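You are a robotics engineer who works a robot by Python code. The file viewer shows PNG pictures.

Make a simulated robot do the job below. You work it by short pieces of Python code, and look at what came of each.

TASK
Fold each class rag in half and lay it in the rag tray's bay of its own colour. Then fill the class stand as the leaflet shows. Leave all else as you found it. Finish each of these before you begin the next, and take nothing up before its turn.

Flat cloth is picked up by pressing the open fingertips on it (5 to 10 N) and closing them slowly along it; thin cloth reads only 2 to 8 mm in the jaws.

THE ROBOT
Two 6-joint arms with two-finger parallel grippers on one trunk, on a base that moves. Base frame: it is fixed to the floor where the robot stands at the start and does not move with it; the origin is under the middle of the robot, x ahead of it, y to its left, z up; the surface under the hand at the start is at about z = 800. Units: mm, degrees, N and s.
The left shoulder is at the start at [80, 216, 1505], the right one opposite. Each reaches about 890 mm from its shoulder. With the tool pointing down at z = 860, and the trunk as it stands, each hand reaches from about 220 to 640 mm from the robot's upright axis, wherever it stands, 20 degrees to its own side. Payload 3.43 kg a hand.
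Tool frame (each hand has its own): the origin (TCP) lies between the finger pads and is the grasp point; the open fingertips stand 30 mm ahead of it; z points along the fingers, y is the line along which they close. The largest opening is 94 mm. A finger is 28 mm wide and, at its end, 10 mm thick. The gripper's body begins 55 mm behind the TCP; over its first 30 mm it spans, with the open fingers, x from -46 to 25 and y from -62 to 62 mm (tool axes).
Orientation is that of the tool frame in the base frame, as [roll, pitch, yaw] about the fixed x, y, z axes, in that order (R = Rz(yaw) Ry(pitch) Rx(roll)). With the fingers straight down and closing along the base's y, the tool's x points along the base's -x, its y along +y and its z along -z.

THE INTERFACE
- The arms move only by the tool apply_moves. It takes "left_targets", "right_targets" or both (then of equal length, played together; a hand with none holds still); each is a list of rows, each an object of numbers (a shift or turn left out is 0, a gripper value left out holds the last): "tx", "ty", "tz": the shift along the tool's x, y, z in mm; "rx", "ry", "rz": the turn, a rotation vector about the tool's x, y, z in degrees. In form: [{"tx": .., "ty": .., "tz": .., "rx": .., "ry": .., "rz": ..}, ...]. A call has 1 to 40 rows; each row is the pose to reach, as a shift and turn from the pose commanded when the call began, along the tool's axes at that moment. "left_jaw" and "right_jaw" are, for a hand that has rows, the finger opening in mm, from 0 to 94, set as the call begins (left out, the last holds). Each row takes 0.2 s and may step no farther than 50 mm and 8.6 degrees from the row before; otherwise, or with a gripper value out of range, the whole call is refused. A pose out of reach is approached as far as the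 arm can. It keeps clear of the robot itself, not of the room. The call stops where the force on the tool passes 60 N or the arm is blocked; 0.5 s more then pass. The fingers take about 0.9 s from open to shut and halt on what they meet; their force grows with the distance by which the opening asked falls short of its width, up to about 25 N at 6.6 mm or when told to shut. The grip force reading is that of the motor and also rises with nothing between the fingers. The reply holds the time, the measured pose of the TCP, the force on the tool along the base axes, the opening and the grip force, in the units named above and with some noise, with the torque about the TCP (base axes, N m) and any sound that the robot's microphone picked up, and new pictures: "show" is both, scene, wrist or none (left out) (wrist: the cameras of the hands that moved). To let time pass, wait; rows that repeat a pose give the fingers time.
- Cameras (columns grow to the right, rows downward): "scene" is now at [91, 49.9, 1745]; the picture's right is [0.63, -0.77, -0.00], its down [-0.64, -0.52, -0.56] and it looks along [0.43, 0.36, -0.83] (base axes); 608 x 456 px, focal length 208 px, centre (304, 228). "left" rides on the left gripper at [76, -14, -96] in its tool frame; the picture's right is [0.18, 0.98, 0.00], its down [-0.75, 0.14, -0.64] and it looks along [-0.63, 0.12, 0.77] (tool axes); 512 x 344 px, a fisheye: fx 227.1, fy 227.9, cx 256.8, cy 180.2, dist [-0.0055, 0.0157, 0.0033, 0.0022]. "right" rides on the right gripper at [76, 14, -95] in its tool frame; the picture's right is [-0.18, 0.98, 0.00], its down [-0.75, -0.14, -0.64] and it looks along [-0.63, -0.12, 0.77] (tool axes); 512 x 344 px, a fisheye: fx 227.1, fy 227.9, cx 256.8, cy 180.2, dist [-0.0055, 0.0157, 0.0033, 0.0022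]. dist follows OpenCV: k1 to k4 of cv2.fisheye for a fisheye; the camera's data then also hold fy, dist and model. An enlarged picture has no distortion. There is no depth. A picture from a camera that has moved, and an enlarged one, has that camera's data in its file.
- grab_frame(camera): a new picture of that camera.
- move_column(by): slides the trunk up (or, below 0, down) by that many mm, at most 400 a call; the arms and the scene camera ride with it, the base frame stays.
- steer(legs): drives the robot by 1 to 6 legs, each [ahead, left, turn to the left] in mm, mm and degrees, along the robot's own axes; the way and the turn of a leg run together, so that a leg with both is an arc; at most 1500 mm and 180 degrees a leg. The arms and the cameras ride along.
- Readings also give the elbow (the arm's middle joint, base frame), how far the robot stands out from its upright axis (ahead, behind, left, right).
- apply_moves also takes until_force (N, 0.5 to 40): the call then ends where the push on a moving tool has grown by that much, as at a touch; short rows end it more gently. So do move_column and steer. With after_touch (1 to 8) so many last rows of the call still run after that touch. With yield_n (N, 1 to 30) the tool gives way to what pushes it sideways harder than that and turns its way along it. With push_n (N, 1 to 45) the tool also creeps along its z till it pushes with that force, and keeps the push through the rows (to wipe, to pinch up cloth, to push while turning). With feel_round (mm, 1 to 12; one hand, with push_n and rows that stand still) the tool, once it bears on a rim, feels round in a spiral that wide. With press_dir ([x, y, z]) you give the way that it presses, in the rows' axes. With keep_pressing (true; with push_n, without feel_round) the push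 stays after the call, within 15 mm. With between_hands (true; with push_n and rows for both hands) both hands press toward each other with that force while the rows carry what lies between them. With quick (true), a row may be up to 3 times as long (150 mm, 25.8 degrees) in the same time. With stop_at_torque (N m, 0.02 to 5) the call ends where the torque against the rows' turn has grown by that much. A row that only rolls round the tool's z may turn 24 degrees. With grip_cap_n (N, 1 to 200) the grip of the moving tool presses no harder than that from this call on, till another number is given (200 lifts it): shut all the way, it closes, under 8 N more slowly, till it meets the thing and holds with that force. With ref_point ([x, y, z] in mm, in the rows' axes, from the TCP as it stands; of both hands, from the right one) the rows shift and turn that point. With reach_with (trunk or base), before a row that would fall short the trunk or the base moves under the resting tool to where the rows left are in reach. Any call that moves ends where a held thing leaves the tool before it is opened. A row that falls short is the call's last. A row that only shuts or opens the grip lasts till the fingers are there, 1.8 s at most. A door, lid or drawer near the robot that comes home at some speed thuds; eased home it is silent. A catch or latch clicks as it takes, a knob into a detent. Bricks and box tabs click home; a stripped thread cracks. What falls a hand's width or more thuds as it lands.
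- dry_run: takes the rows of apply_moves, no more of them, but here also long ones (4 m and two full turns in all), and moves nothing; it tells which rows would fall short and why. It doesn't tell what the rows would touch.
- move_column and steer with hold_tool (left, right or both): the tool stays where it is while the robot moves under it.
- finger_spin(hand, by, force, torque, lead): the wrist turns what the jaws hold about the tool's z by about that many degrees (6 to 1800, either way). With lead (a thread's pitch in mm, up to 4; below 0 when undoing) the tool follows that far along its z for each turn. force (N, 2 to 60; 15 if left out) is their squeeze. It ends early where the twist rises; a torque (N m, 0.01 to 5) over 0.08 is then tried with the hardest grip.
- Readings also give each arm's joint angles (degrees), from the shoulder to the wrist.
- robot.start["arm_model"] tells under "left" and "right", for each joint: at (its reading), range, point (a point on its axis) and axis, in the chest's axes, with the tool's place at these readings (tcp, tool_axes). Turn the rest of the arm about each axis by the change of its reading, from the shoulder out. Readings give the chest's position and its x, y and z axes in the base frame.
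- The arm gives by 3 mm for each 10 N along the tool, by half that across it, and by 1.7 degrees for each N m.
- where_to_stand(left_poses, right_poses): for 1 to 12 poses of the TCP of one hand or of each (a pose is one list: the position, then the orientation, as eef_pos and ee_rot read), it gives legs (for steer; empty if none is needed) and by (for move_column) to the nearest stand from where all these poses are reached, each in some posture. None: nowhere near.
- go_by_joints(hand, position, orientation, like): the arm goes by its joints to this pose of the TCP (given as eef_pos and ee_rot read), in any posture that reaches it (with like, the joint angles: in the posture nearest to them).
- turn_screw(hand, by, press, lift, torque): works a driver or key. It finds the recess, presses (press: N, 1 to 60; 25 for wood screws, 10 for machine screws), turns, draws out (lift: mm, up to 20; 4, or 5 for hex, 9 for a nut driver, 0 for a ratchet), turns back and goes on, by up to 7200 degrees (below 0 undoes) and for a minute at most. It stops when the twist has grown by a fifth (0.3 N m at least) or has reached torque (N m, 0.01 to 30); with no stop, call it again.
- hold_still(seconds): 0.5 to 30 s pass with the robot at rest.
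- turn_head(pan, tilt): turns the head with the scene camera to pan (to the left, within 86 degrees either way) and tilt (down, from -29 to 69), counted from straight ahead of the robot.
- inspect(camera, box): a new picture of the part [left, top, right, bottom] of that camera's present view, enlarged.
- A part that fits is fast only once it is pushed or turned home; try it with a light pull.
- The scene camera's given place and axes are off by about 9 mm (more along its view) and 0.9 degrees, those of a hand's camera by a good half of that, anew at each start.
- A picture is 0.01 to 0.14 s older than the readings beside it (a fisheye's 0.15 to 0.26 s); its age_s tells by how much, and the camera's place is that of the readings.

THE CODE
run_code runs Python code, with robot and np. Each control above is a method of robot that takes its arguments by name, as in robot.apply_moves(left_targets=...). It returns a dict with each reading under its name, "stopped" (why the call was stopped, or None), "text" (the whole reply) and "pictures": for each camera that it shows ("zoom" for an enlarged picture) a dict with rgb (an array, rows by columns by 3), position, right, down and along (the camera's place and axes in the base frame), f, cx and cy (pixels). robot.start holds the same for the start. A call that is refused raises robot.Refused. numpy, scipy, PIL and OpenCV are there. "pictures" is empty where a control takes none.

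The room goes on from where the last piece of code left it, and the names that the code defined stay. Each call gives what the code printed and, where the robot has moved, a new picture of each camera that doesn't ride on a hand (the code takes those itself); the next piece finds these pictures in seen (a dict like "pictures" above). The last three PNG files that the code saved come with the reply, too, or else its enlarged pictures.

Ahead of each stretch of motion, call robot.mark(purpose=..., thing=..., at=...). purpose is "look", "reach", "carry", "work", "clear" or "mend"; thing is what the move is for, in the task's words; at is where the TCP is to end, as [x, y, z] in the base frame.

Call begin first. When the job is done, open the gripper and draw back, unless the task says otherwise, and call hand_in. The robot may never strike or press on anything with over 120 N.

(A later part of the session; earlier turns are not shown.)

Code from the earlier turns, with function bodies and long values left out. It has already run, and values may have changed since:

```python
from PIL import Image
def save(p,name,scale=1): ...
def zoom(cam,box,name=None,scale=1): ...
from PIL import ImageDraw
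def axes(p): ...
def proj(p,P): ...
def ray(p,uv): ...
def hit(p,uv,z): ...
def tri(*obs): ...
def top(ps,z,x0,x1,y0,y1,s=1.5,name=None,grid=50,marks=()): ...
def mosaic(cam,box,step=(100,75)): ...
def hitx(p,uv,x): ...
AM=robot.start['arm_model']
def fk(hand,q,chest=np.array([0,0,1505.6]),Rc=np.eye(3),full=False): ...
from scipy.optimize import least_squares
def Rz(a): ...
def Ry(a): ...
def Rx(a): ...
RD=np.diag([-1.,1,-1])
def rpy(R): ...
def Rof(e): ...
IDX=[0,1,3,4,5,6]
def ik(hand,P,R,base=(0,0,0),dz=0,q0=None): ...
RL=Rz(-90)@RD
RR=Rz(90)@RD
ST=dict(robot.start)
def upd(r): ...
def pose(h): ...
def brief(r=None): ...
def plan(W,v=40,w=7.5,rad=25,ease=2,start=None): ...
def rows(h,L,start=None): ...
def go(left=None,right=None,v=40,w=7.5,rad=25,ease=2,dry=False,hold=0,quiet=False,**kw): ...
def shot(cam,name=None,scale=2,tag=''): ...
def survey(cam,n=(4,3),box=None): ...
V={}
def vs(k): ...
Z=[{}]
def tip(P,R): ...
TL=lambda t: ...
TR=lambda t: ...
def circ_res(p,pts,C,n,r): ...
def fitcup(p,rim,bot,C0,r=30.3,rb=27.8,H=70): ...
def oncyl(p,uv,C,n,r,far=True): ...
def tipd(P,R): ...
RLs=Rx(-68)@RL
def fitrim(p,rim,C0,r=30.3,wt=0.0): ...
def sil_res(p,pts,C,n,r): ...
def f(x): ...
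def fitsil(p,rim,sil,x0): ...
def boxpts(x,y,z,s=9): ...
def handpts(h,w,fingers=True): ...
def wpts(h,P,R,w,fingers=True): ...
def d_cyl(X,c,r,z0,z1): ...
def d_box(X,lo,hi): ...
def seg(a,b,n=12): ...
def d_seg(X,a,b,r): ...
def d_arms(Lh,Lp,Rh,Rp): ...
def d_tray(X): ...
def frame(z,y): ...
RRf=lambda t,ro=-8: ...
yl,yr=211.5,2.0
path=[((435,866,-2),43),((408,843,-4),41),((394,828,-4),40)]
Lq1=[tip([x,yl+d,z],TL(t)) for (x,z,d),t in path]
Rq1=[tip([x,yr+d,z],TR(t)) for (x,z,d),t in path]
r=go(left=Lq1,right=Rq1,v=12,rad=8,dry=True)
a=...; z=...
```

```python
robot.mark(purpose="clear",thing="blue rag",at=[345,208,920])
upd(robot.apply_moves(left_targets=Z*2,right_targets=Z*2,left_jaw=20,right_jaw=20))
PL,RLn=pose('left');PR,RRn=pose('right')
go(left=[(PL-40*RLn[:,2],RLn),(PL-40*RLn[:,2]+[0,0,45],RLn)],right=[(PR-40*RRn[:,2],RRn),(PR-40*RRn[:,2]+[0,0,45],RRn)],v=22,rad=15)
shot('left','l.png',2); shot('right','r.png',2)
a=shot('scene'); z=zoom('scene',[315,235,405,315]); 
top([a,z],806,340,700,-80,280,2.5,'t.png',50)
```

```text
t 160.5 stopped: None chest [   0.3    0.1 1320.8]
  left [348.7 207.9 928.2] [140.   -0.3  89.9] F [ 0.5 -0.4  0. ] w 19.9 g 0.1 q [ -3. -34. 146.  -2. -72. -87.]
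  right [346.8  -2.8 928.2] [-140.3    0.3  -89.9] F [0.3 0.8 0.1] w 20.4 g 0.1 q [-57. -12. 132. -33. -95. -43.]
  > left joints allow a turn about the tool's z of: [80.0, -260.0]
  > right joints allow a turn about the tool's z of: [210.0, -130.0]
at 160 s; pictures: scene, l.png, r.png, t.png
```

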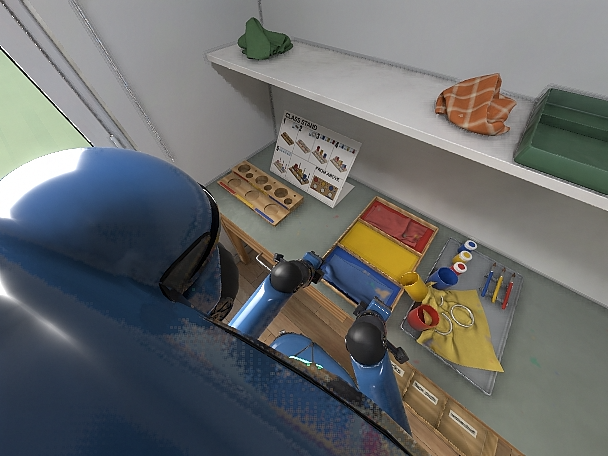

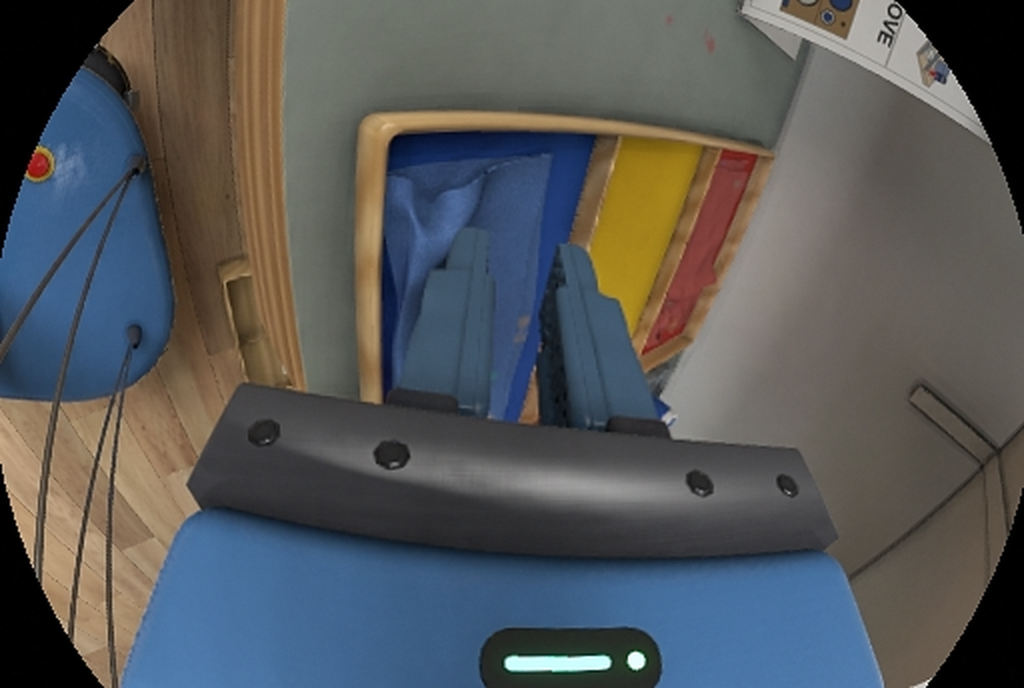

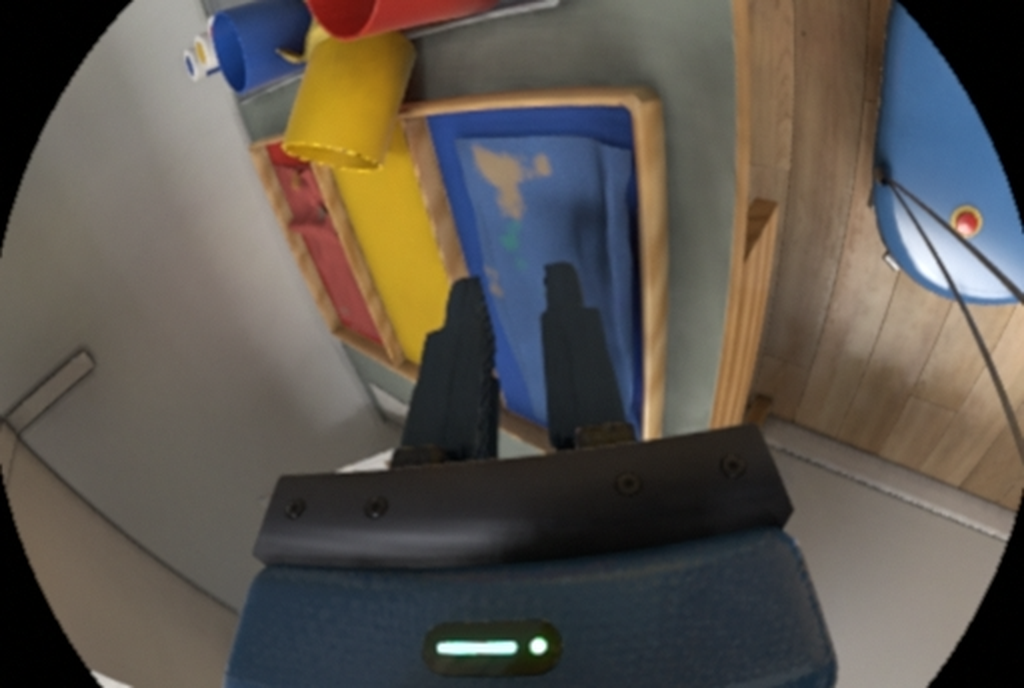

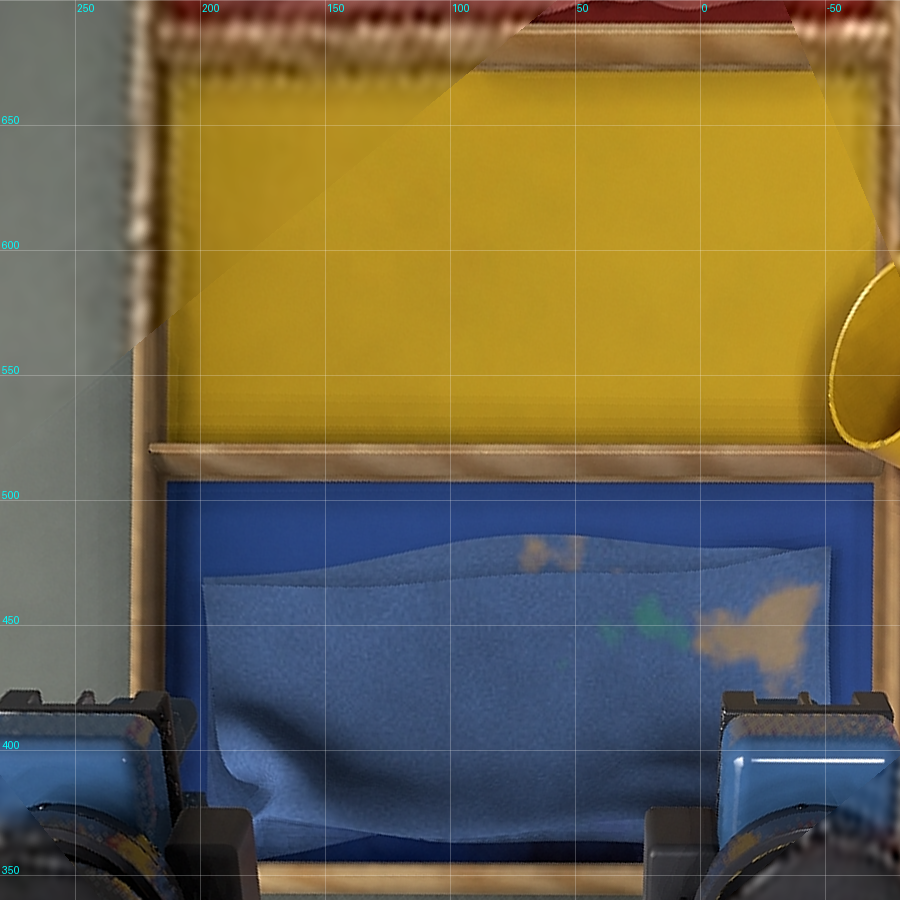

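```python
V['y0']=survey('scene',(3,3),[390,230,530,400])
zoom('scene',[395,255,510,380],'a.png',1.8)
zoom('scene',[398,265,462,340],'b.png',1.8)
top(vs('y0'),808,340,720,-450,-20,2.4,'t.png',50)
```

```text
at 160 s; pictures: a.png, b.png, t.png
```

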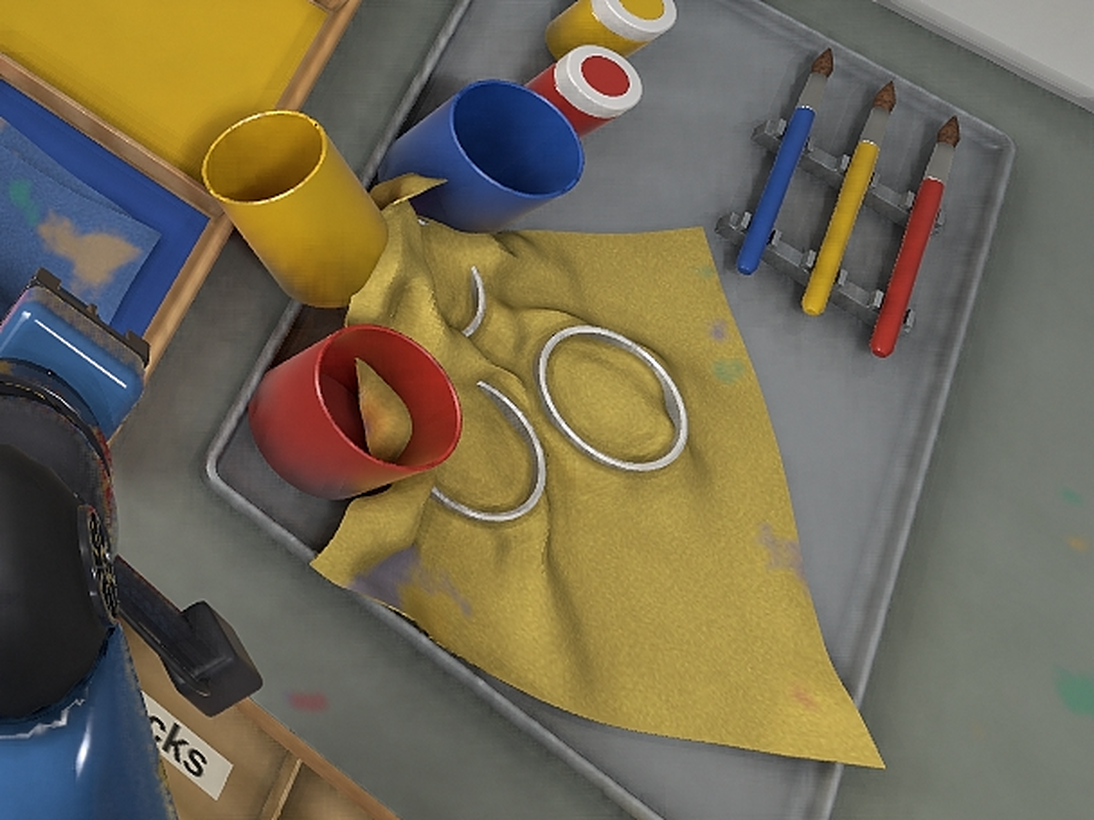

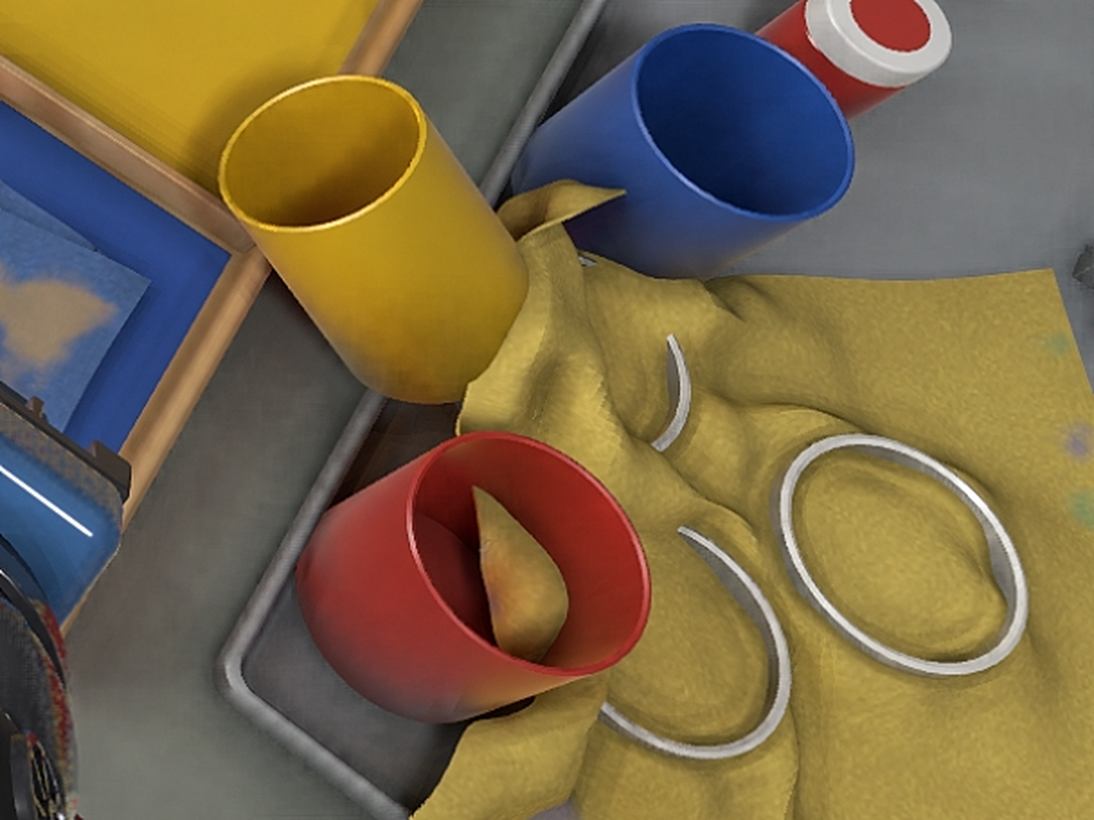

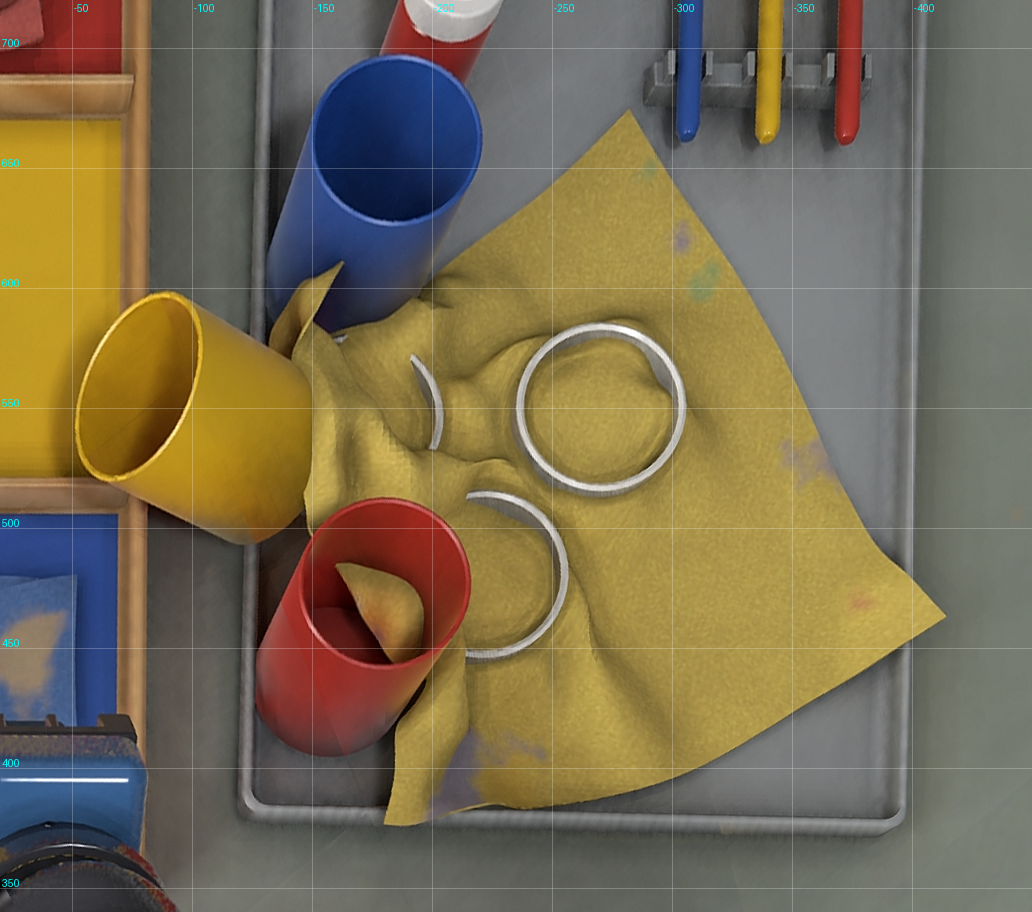

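```python
print(ST['trunk travel left (down, up)']); print(np.array(AM['right']['range'])[IDX]); 
print(RL,RR,RLs,RD,sep='\n')
Rp=Rz(29)@RR
for dz in(-185,-100,-50,0,50,100):
    o=[]
    for h,P,R in [('right',[549,-308,835],Rp),('right',[470,-190,1030],Rp),('right',[420,-200,1060],Ry(-20)@Rp),('right',[450,-180,1130],Ry(-30)@Rp),('left',*tip([440,-125,897],RLs)),('left',[519,-50,880],Rx(-40)@RL)]:
        q,e,_=ik(h,np.array(P,float),R,dz=dz); o.append('%.0f(%d,%d)'%(e,q[IDX][2],q[IDX][4]))
    print(dz,o)
```

```text
[-653.0, 187.0]
[[-107.  107.]
 [ -66.  124.]
 [   2.  147.]
 [-164.  164.]
 [-115.  115.]
 [-172.  172.]]
[[-0.  1.  0.]
 [ 1.  0.  0.]
 [ 0.  0. -1.]]
[[-0. -1.  0.]
 [-1.  0.  0.]
 [ 0.  0. -1.]]
[[-0.   1.   0. ]
 [ 0.4  0.  -0.9]
 [-0.9 -0.  -0.4]]
[[-1.  0.  0.]
 [ 0.  1.  0.]
 [ 0.  0. -1.]]
-185 ['0(84,-104)', '117(122,-114)', '66(145,-114)', '73(146,-114)', '0(96,-77)', '0(88,-91)']
-100 ['0(69,-89)', '58(114,-114)', '8(138,-114)', '16(143,-114)', '0(80,-70)', '0(73,-79)']
-50 ['0(56,-79)', '23(110,-114)', '0(133,-106)', '0(139,-108)', '0(68,-67)', '0(61,-72)']
0 ['0(37,-65)', '0(104,-111)', '0(127,-96)', '0(134,-98)', '0(51,-64)', '0(45,-63)']
50 ['18(12,-47)', '0(97,-103)', '0(119,-87)', '0(127,-87)', '2(12,-61)', '8(12,-48)']
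100 ['52(12,-42)', '0(88,-94)', '0(111,-78)', '0(120,-78)', '38(12,-57)', '43(12,-43)']
at 160 s; pictures: none, as the robot has not moved
```

```python
robot.mark(purpose="reach",thing="yellow rag",at=[549,-308,915])
upd(robot.move_column(by=165)); brief()
Rp=Rz(29)@RR; RLk=Rx(-23)@RL
Lw=[([420,110,1050],Rx(-10)@TL(18)),([480,-22,970],RLk)]
Rw=[([460,-190,1020],Rz(15)@TR(18)),([549,-308,915],Rp)]
r=go(left=Lw,right=Rw,v=42,rad=60,dry=True)
if 'short' not in r['text']:
    go(left=Lw,right=Rw,v=42,rad=60,left_jaw=80,right_jaw=50)
    shot('left','l.png',2); shot('right','r.png',2)
```

```text
t 163.0 stopped: None chest [  -0.3    0.4 1487.3]
  left [ 348.4  208.3 1091.4] [140.   -0.3  89.9] F [0.4 0.5 0.4] w 19.9 g 0.0 q [ -3. -34. 146.  -2. -72. -87.]
  right [ 348.1   -3.5 1091.5] [-140.3    0.2  -89.9] F [-0.7  0.4  0.4] w 20.4 g 0.2 q [-57. -12. 132. -32. -94. -43.]
dry 12 rows: every row is in reach
t 166.0 stopped: None chest [  -0.4    0.5 1487.4]
  left [480.7 -21.3 971.1] [179.8  23.2  90.2] F [-1.5  0.  -0.2] w 79.7 g 0.0 q [-22.  12.  89.  21. -91. -66.]
  right [ 546.6 -307.6  915.1] [-179.7    0.2  -60.9] F [ 0.3 -0.7  0.5] w 50.5 g 0.1 q [  11.   20.   70.    0.  -90. -130.]
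  > left joints allow a turn about the tool's z of: [100.0, -230.0]
  > right joints allow a turn about the tool's z of: [300.0, -40.0]
at 166 s; pictures: scene, l.png, r.png
```

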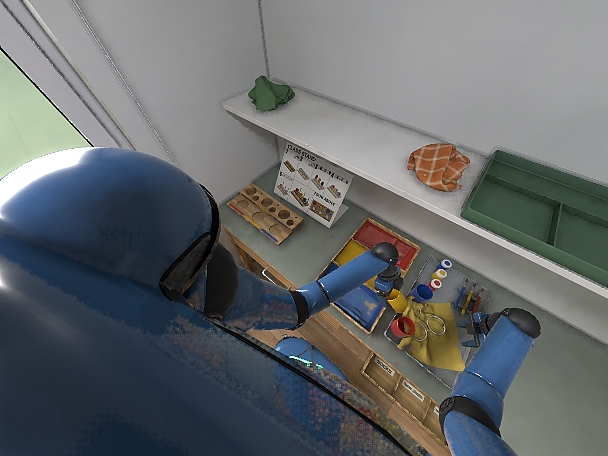

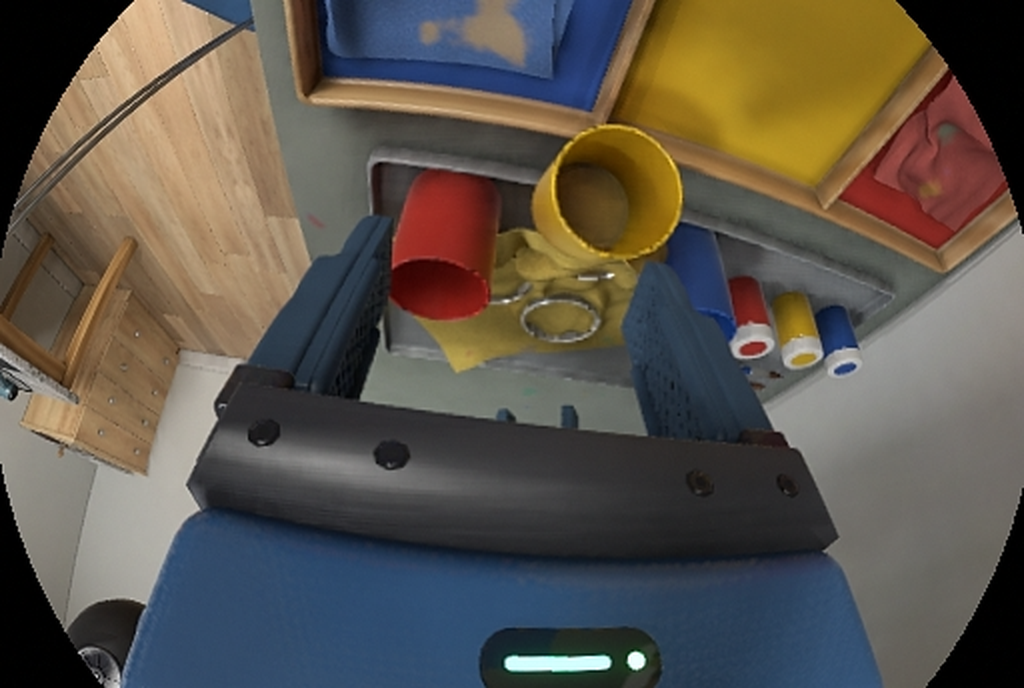

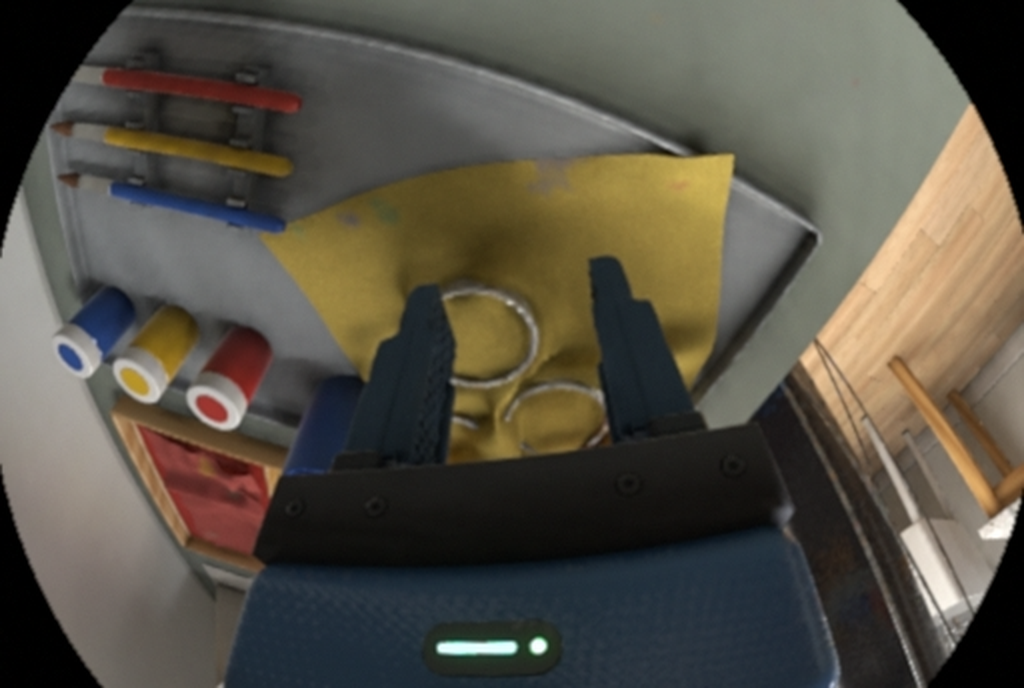

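```python
V['yl1']=survey('left',(4,3)); V['yr1']=survey('right',(4,3))
zoom('left',[240,50,360,170],'a.png',1.5)
zoom('left',[185,75,315,195],'b.png',1.5)
top(vs('yr1'),804,380,860,-440,-100,2.2,'t.png',50,marks=[(549,-308)])
```

```text
at 166 s; pictures: a.png, b.png, t.png
```

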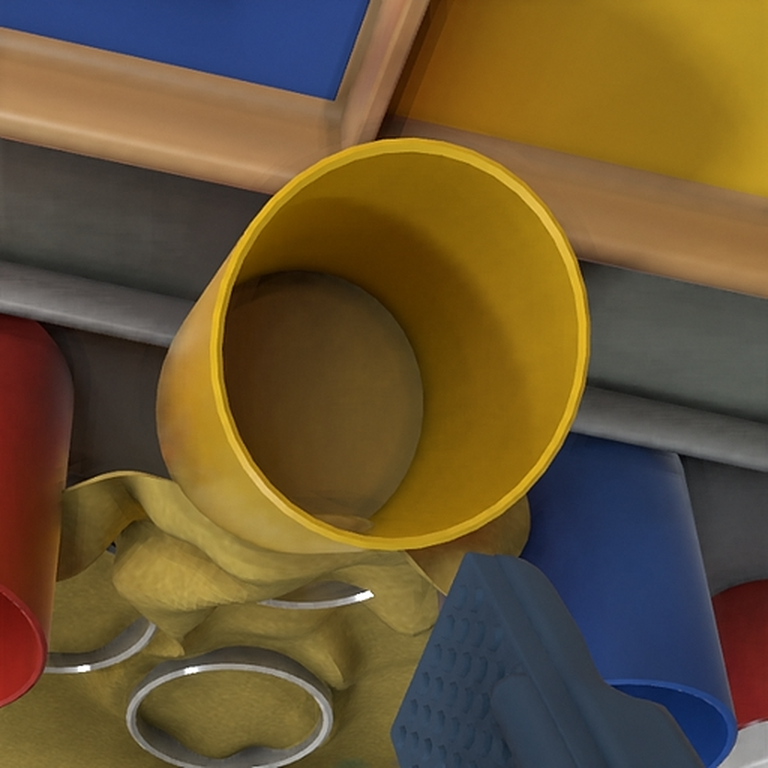

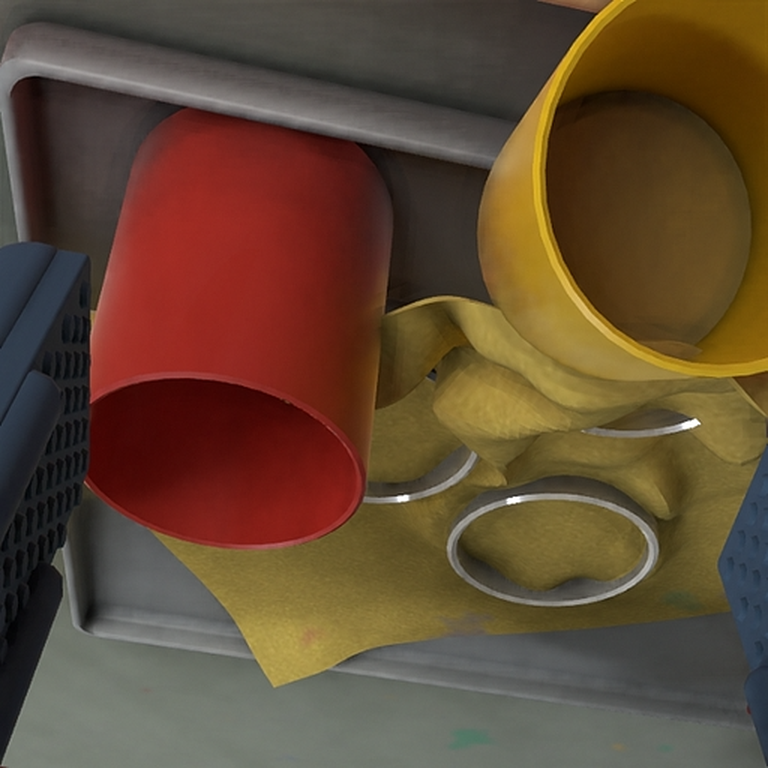

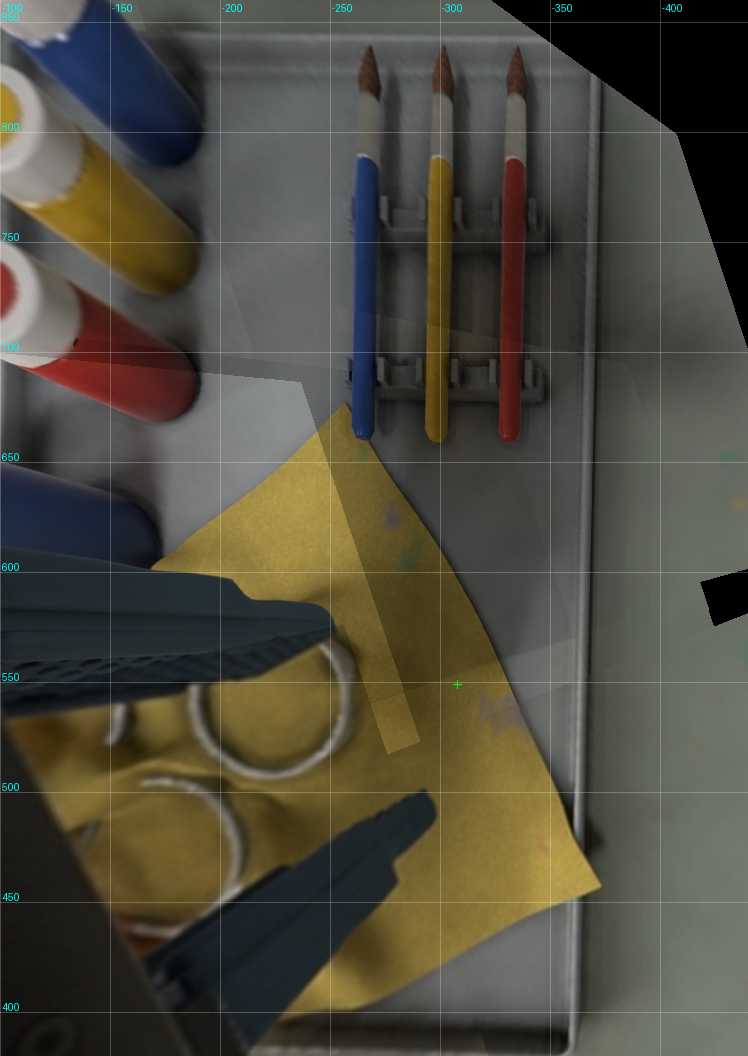

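```python
za=zoom('left',[240,50,360,170]); zb=zoom('left',[185,75,315,195])
S=1.5
rim=np.array([(410,138),(480,153),(545,205),(582,280),(590,350),(572,430),(520,505),(450,541),(380,550),(310,528),(255,478),(220,410),(210,345),(222,270),(265,200),(335,152)])/S
bot=np.array([(305,272),(360,287),(400,330),(422,390),(417,450),(390,498)])/S
def fit2(p,rim,bot,x0):
    def f(x):
        n=np.array([x[3],x[4],1.]);n/=np.linalg.norm(n)
        return np.r_[circ_res(p,rim,x[:3],n,30.3),circ_res(p,bot,x[:3]-x[5]*n,n,27.9)]
    s=least_squares(f,x0); n=np.r_[s.x[3:5],1];n/=np.linalg.norm(n); return s.x[:3],n,s.x[5],np.abs(s.fun).max()
CY,nY,Hh,e=fit2(za,rim,bot,[519,-50,872,-.34,.86,73]); print(CY,nY*100,Hh,e)
rimr=np.array([(200,373),(270,385),(335,425),(366,485),(340,528),(255,548),(170,536),(105,500),(95,397)])/S
CR=fitrim(zb,rimr,[440,-125,882],wt=20); print(CR)
for nm,pts,C0 in (('D3',[(448,548),(480,508),(555,492),(630,512),(660,555),(630,590),(555,606),(480,590)],[543,-240,828]),):
    print(nm,fitrim(zb,np.array(pts)/S,C0,r=33,wt=30), [hit(zb,np.array(u)/S,828).round() for u in pts])
```

```text
[521.9 -33.5 881.9] [ 0.9 79.5 60.6] 65.604954646486 0.521930350441405
(array([ 448. , -123.7,  888.1]), array([0.6, 0.4]), np.float64(0.48106485929217513))
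D3 (array([ 545.4, -225.4,  829.8]), array([-0.1,  0.1]), np.float64(0.3736912478198846)) [array([ 514., -234.,  828.]), array([ 519., -210.,  828.]), array([ 538., -195.,  828.]), array([ 562., -199.,  828.]), array([ 578., -219.,  828.]), array([ 576., -243.,  828.]), array([ 556., -260.,  828.]), array([ 529., -257.,  828.])]
at 166 s; pictures: 564_zoom.png, 565_zoom.png
```

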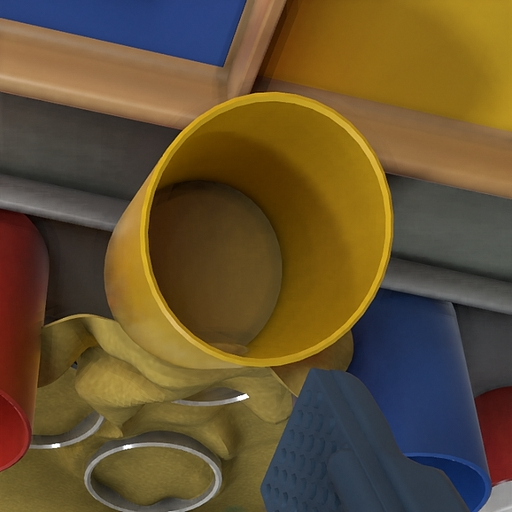

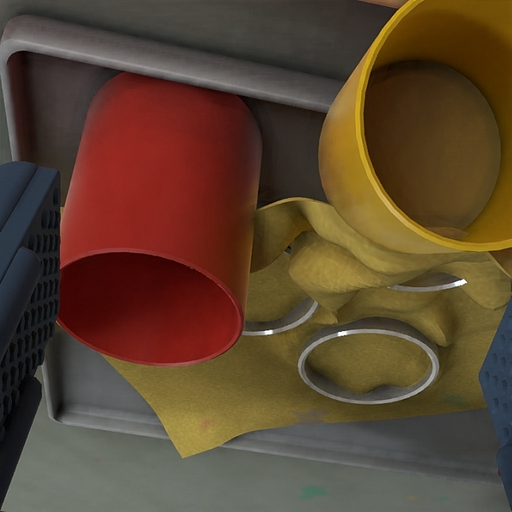

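```python
ob=np.array([(160,385),(160,430),(178,478),(215,518),(270,545),(320,553)])/S
def fit3(x0,r=30.3):
    def f(x):
        n=np.array([x[3],x[4],1.]);n/=np.linalg.norm(n)
        return np.r_[circ_res(za,rim,x[:3],n,r),circ_res(za,bot,x[:3]-x[5]*n,n,r-2.4),circ_res(za,ob,x[:3]-(x[5]+4)*n,n,r)]
    s=least_squares(f,x0); n=np.r_[s.x[3:5],1];n/=np.linalg.norm(n); return s.x[:3],n,s.x[5],np.abs(s.fun).max()
CY,nY,Hh,e=fit3([519,-50,872,-.34,.86,73]); print(CY,nY*100,Hh,e)
def circ(C,n,r,k=60):
    a=np.cross(n,[1,0,0] if abs(n[0])<.9 else [0,1,0]);a/=np.linalg.norm(a);b=np.cross(n,a);t=np.linspace(0,2*np.pi,k)
    return np.array(C)+r*(np.outer(np.cos(t),a)+np.outer(np.sin(t),b))
def over(p,curves,name,scale=1.5,col=(0,255,0)):
    im=Image.fromarray(p['rgb']).resize((int(p['rgb'].shape[1]*scale),int(p['rgb'].shape[0]*scale)),Image.LANCZOS);d=ImageDraw.Draw(im)
    for c in curves:
        uv=proj(p,np.atleast_2d(c))*scale
        if len(uv)>1: d.line([tuple(u) for u in uv],fill=col,width=1)
        else: u,v=uv[0]; d.line([(u-6,v),(u+6,v)],fill=col);d.line([(u,v-6),(u,v+6)],fill=col)
    im.save(name)
cv=[circ(CY,nY,30.3),circ(CY-(Hh+4)*nY,nY,30.3),circ(CR[0],[0,0,1],30.3),circ(CR[0]-[0,0,80],[0,0,1],30.3),circ([545.4,-225.4,829.8],[0,0,1],33)]
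over(za,cv,'a.png')
zs=zoom('scene',[375,270,455,350]); over(zs,cv,'b.png',1.6)
over(zb,cv,'c.png')
```

```text
[522.4 -35.1 880.1] [-3.8 77.1 63.5] 76.19505787458942 1.2840360302287408
Traceback (most recent call last):
  File "code86", line 18, in <module>
    cv=[circ(CY,nY,30.3),circ(CY-(Hh+4)*nY,nY,30.3),circ(CR[0],[0,0,1],30.3),circ(CR[0]-[0,0,80],[0,0,1],30.3),circ([545.4,-225.4,829.8],[0,0,1],33)]
                                                    ~~~~^^^^^^^^^^^^^^^^^^^^
  File "code86", line 9, in circ
    a=np.cross(n,[1,0,0] if abs(n[0])<.9 else [0,1,0]);a/=np.linalg.norm(a);b=np.cross(n,a);t=np.linspace(0,2*np.pi,k)
                                                       ^^^^^^^^^^^^^^^^^^^^
numpy._core._exceptions._UFuncOutputCastingError: Cannot cast ufunc 'divide' output from dtype('float64') to dtype('int64') with casting rule 'same_kind'
at 166 s; pictures: none, as the robot has not moved
```

```python
def circ(C,n,r,k=60):
    n=np.array(n,float);a=np.cross(n,[1,0,0] if abs(n[0])<.9 else [0,1,0]);a/=np.linalg.norm(a);b=np.cross(n,a);t=np.linspace(0,2*np.pi,k)
    return np.array(C,float)+r*(np.outer(np.cos(t),a)+np.outer(np.sin(t),b))
cv=[circ(CY,nY,30.3),circ(CY-(Hh+4)*nY,nY,30.3),circ(CR[0],[0,0,1],30.3),circ(CR[0]-[0,0,80],[0,0,1],30.3),circ([545.4,-225.4,829.8],[0,0,1],33)]
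over(za,cv,'a.png')
zs=zoom('scene',[375,270,455,350]); over(zs,cv,'b.png',1.6)
over(zb,cv,'c.png')
```

```text
at 166 s; pictures: a.png, b.png, c.png
```

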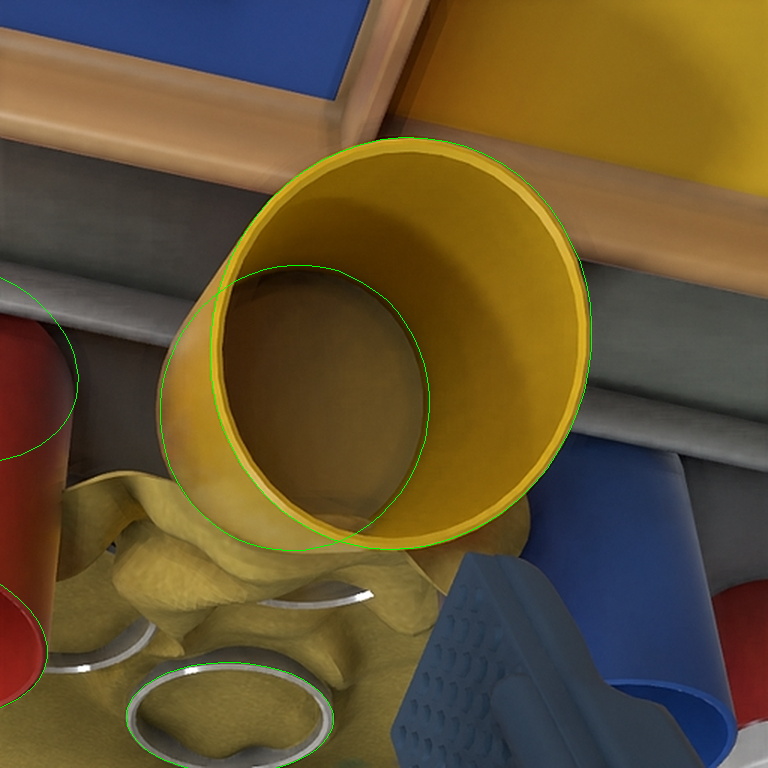

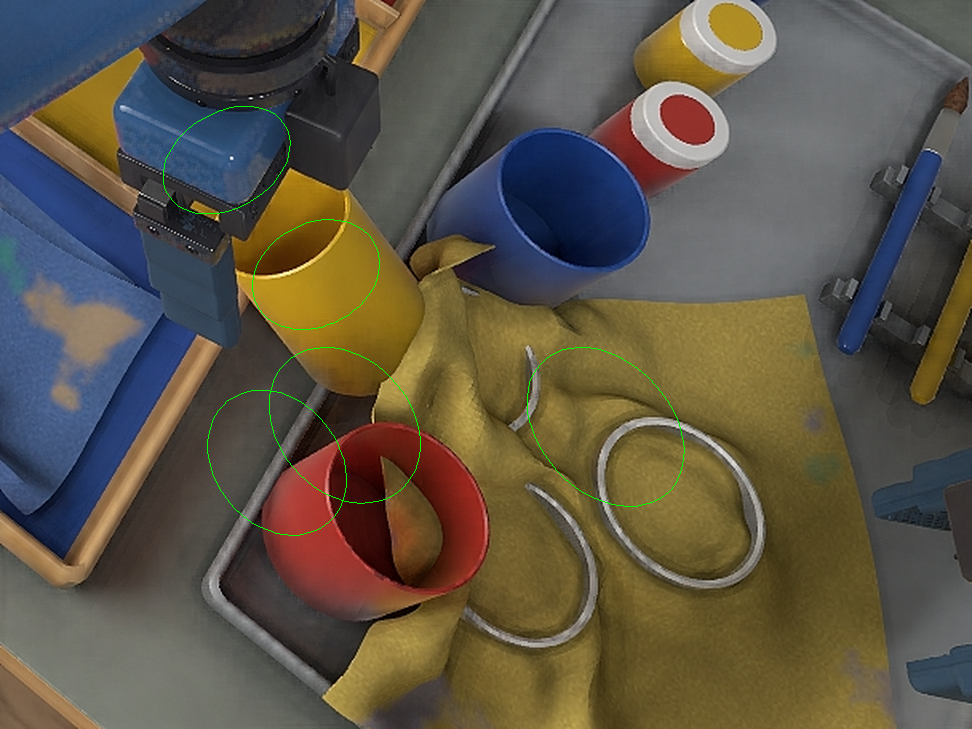

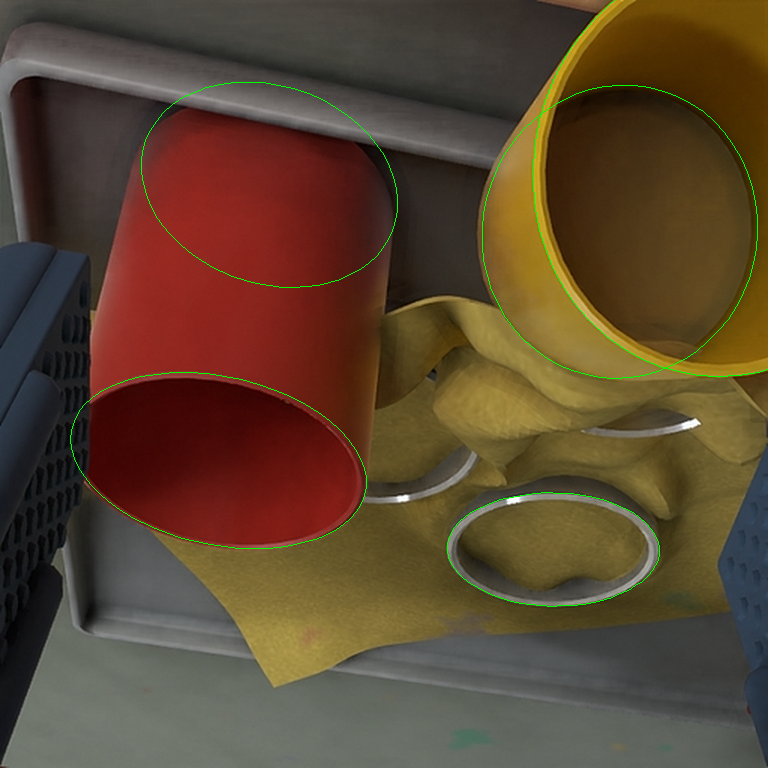

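```python
Rp=Rz(25)@RR; RLy=Rz(5)@Rx(-42)@RL
Lw=[([518,-14,936],Rz(4)@Rx(-35)@RL),([522,-50,869],RLy)]
Rw=[([564,-308,880],Rp),([565,-308,840],Rp)]
robot.mark(purpose="reach",thing="yellow rag",at=[565,-308,835])
r=go(left=Lw,right=Rw,v=20,rad=15,dry=True)
if 'short' not in r['text']:
    go(left=Lw,right=Rw,v=20,rad=15,left_jaw=84,right_jaw=46)
    shot('left','l.png',2); shot('right','r.png',2)
```

```text
dry 9 rows: every row is in reach
t 168.3 stopped: None chest [  -0.1    0.4 1487.4]
  left [520.5 -51.5 871.4] [179.8  41.9  95. ] F [ 0.4 -0.5  0.6] w 83.8 g 0.1 q [-17.  20.  52.  45. -62. -87.]
  right [ 566.1 -307.   839.6] [179.7  -0.2 -64.8] F [-0.9 -0.4  0.4] w 45.3 g 0.1 q [  10.   29.   40.   -0.  -70. -126.]
  > left joints allow a turn about the tool's z of: [80.0, -260.0]
  > right joints allow a turn about the tool's z of: [290.0, -40.0]
at 168 s; pictures: scene, l.png, r.png
```

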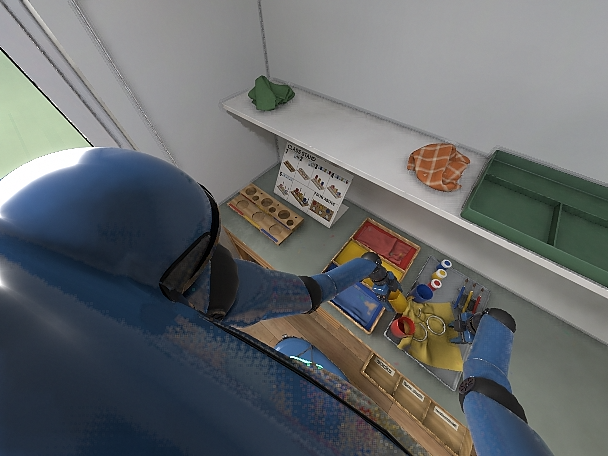

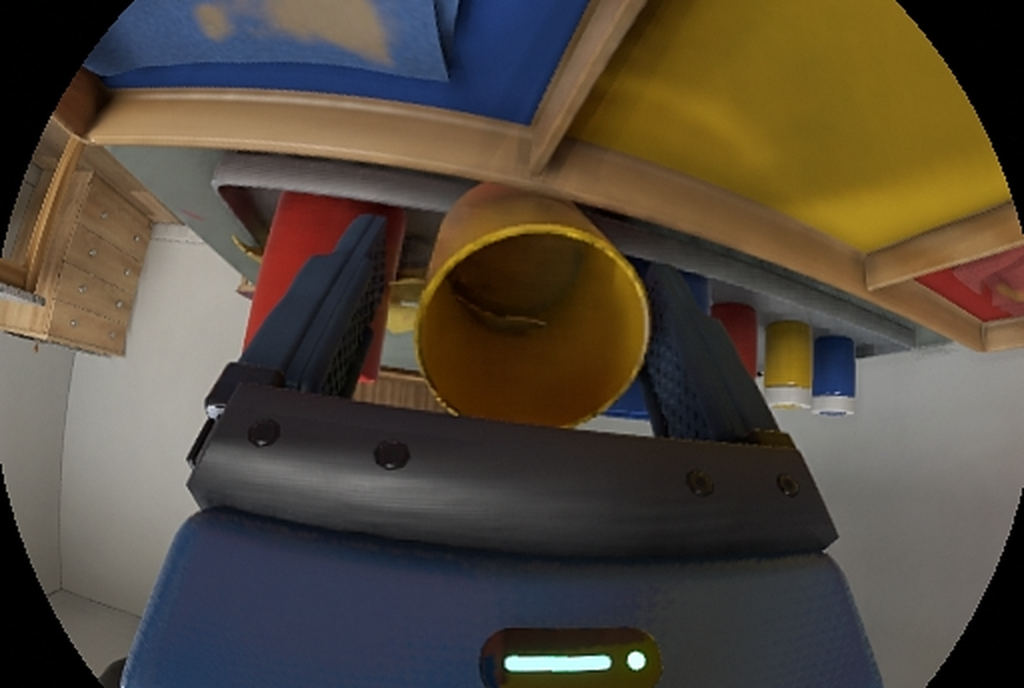

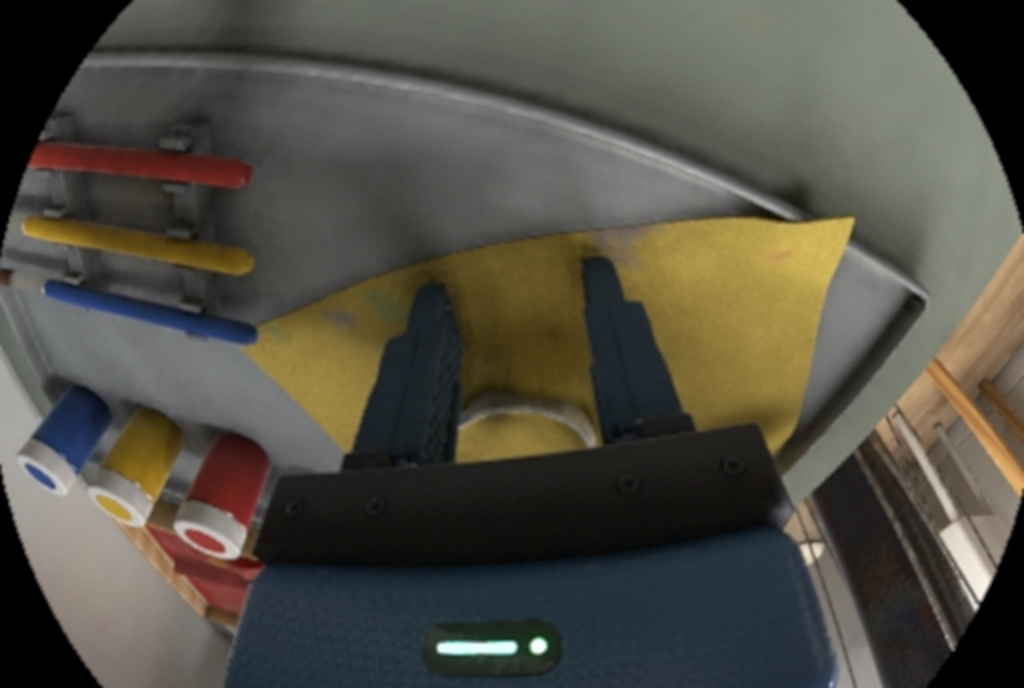

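```python
V['yl2']=survey('left',(4,3)); V['yr2']=survey('right',(4,3))
zoom('left',[195,85,335,225],'a.png',1.5)
p=V['yr2']; a=hit(p,(122,173),804); b=hit(p,(427,108),811); 
e=[hit(p,np.array(u)/2,804).round(1) for u in [(300,305),(380,275),(440,257),(510,241),(600,227),(700,219)]]
print(a,b,np.linalg.norm(a-b),e)
P,R=pose('right'); print(P, np.linalg.norm((P-a)[:2]),np.linalg.norm((P-b)[:2]))
top(vs('yr2'),804,420,720,-420,-220,3,'t.png',50,marks=[P[:2]])
```

```text
[ 667.3 -257.1  804. ] [ 462.7 -374.3  811. ] 235.907379722432 [array([ 640.2, -283.3,  804. ]), array([ 610.7, -302.1,  804. ]), array([ 591.7, -313.2,  804. ]), array([ 571.2, -324. ,  804. ]), array([ 545.4, -336.3,  804. ]), array([ 514.8, -349.3,  804. ])]
[ 566.1 -307.   839.6] 112.832419065764 123.38174323778227
at 168 s; pictures: a.png, t.png
```

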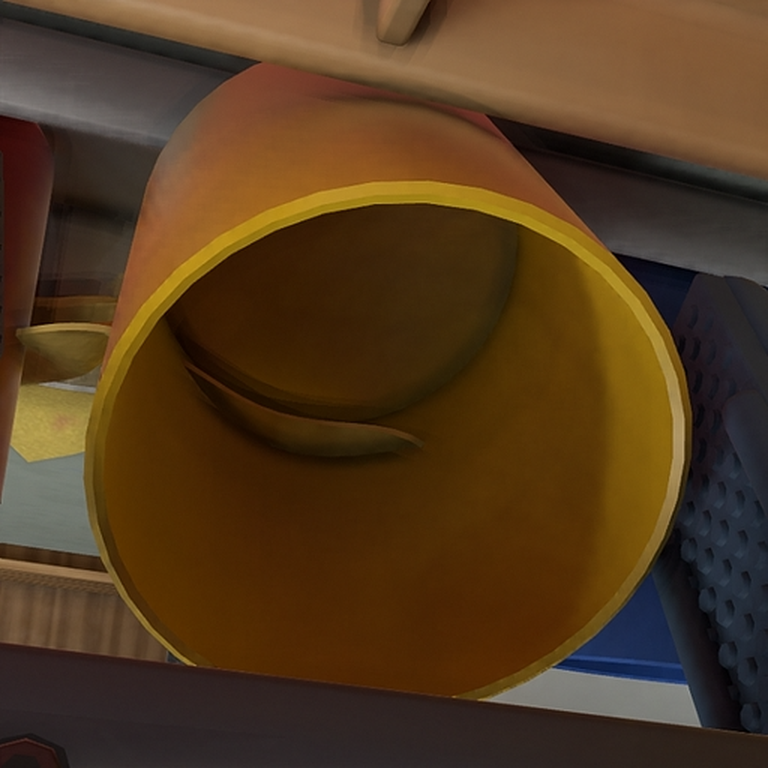

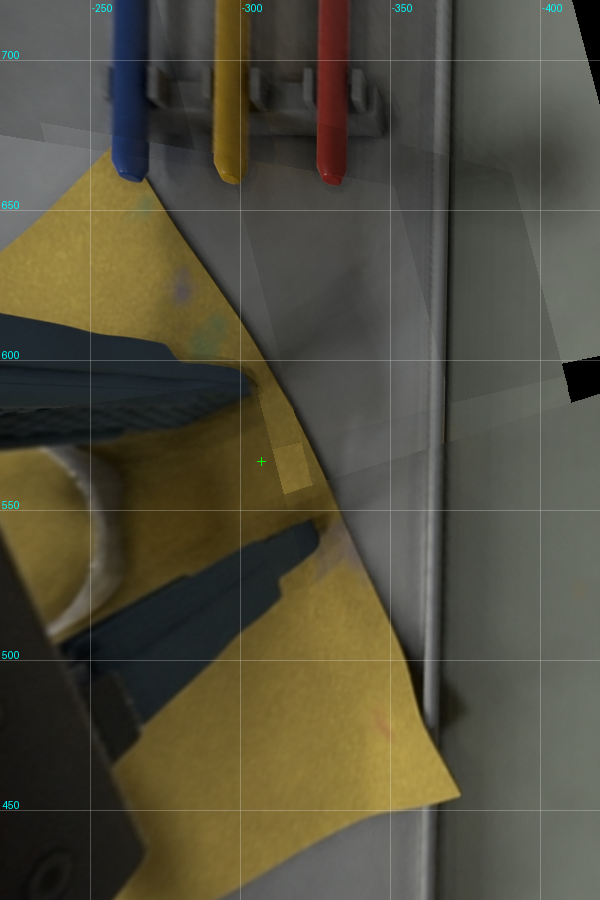

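```python
robot.mark(purpose="work",thing="yellow rag",at=[564,-311,834])
go(right=[([564,-311,836.5],Rp)],v=10,quiet=True)
brief(upd(robot.apply_moves(right_targets=Z*6,push_n=7)))
brief(upd(robot.apply_moves(right_targets=Z*12,push_n=7,right_jaw=0,grip_cap_n=7)))
shot('right','r.png',2); zoom('scene',[385,270,480,385],'s.png',1.6)
```

```text
t 170.2 stopped: None chest [  -0.5    0.1 1486.7]
  left [521.  -51.6 870.8] [179.8  41.9  95. ] F [-0.6 -0.5  0.7] w 83.8 g 0.2 q [-17.  20.  52.  45. -62. -87.]
  right [ 565.4 -312.8  837.1] [-179.9   -0.2  -65.2] F [-1.9  0.5  7.5] w 45.5 g 0.2 q [  11.   30.   39.   -0.  -68. -126.]
  > right joints allow a turn about the tool's z of: [290.0, -40.0]
t 176.0 stopped: None chest [  -0.3    0.1 1486.7]
  left [521.1 -51.6 870.8] [179.8  41.9  95. ] F [-0.1  0.3 -1.1] w 83.8 g 0.0 q [-17.  20.  52.  45. -62. -87.]
  right [ 566.3 -310.5  836.7] [-179.9   -0.2  -65.4] F [-0.5 -0.5  7.4] w 3.0 g 6.4 q [  11.   30.   39.    0.  -68. -126.]
  > right joints allow a turn about the tool's z of: [290.0, -40.0]
at 176 s; pictures: scene, r.png, s.png
```

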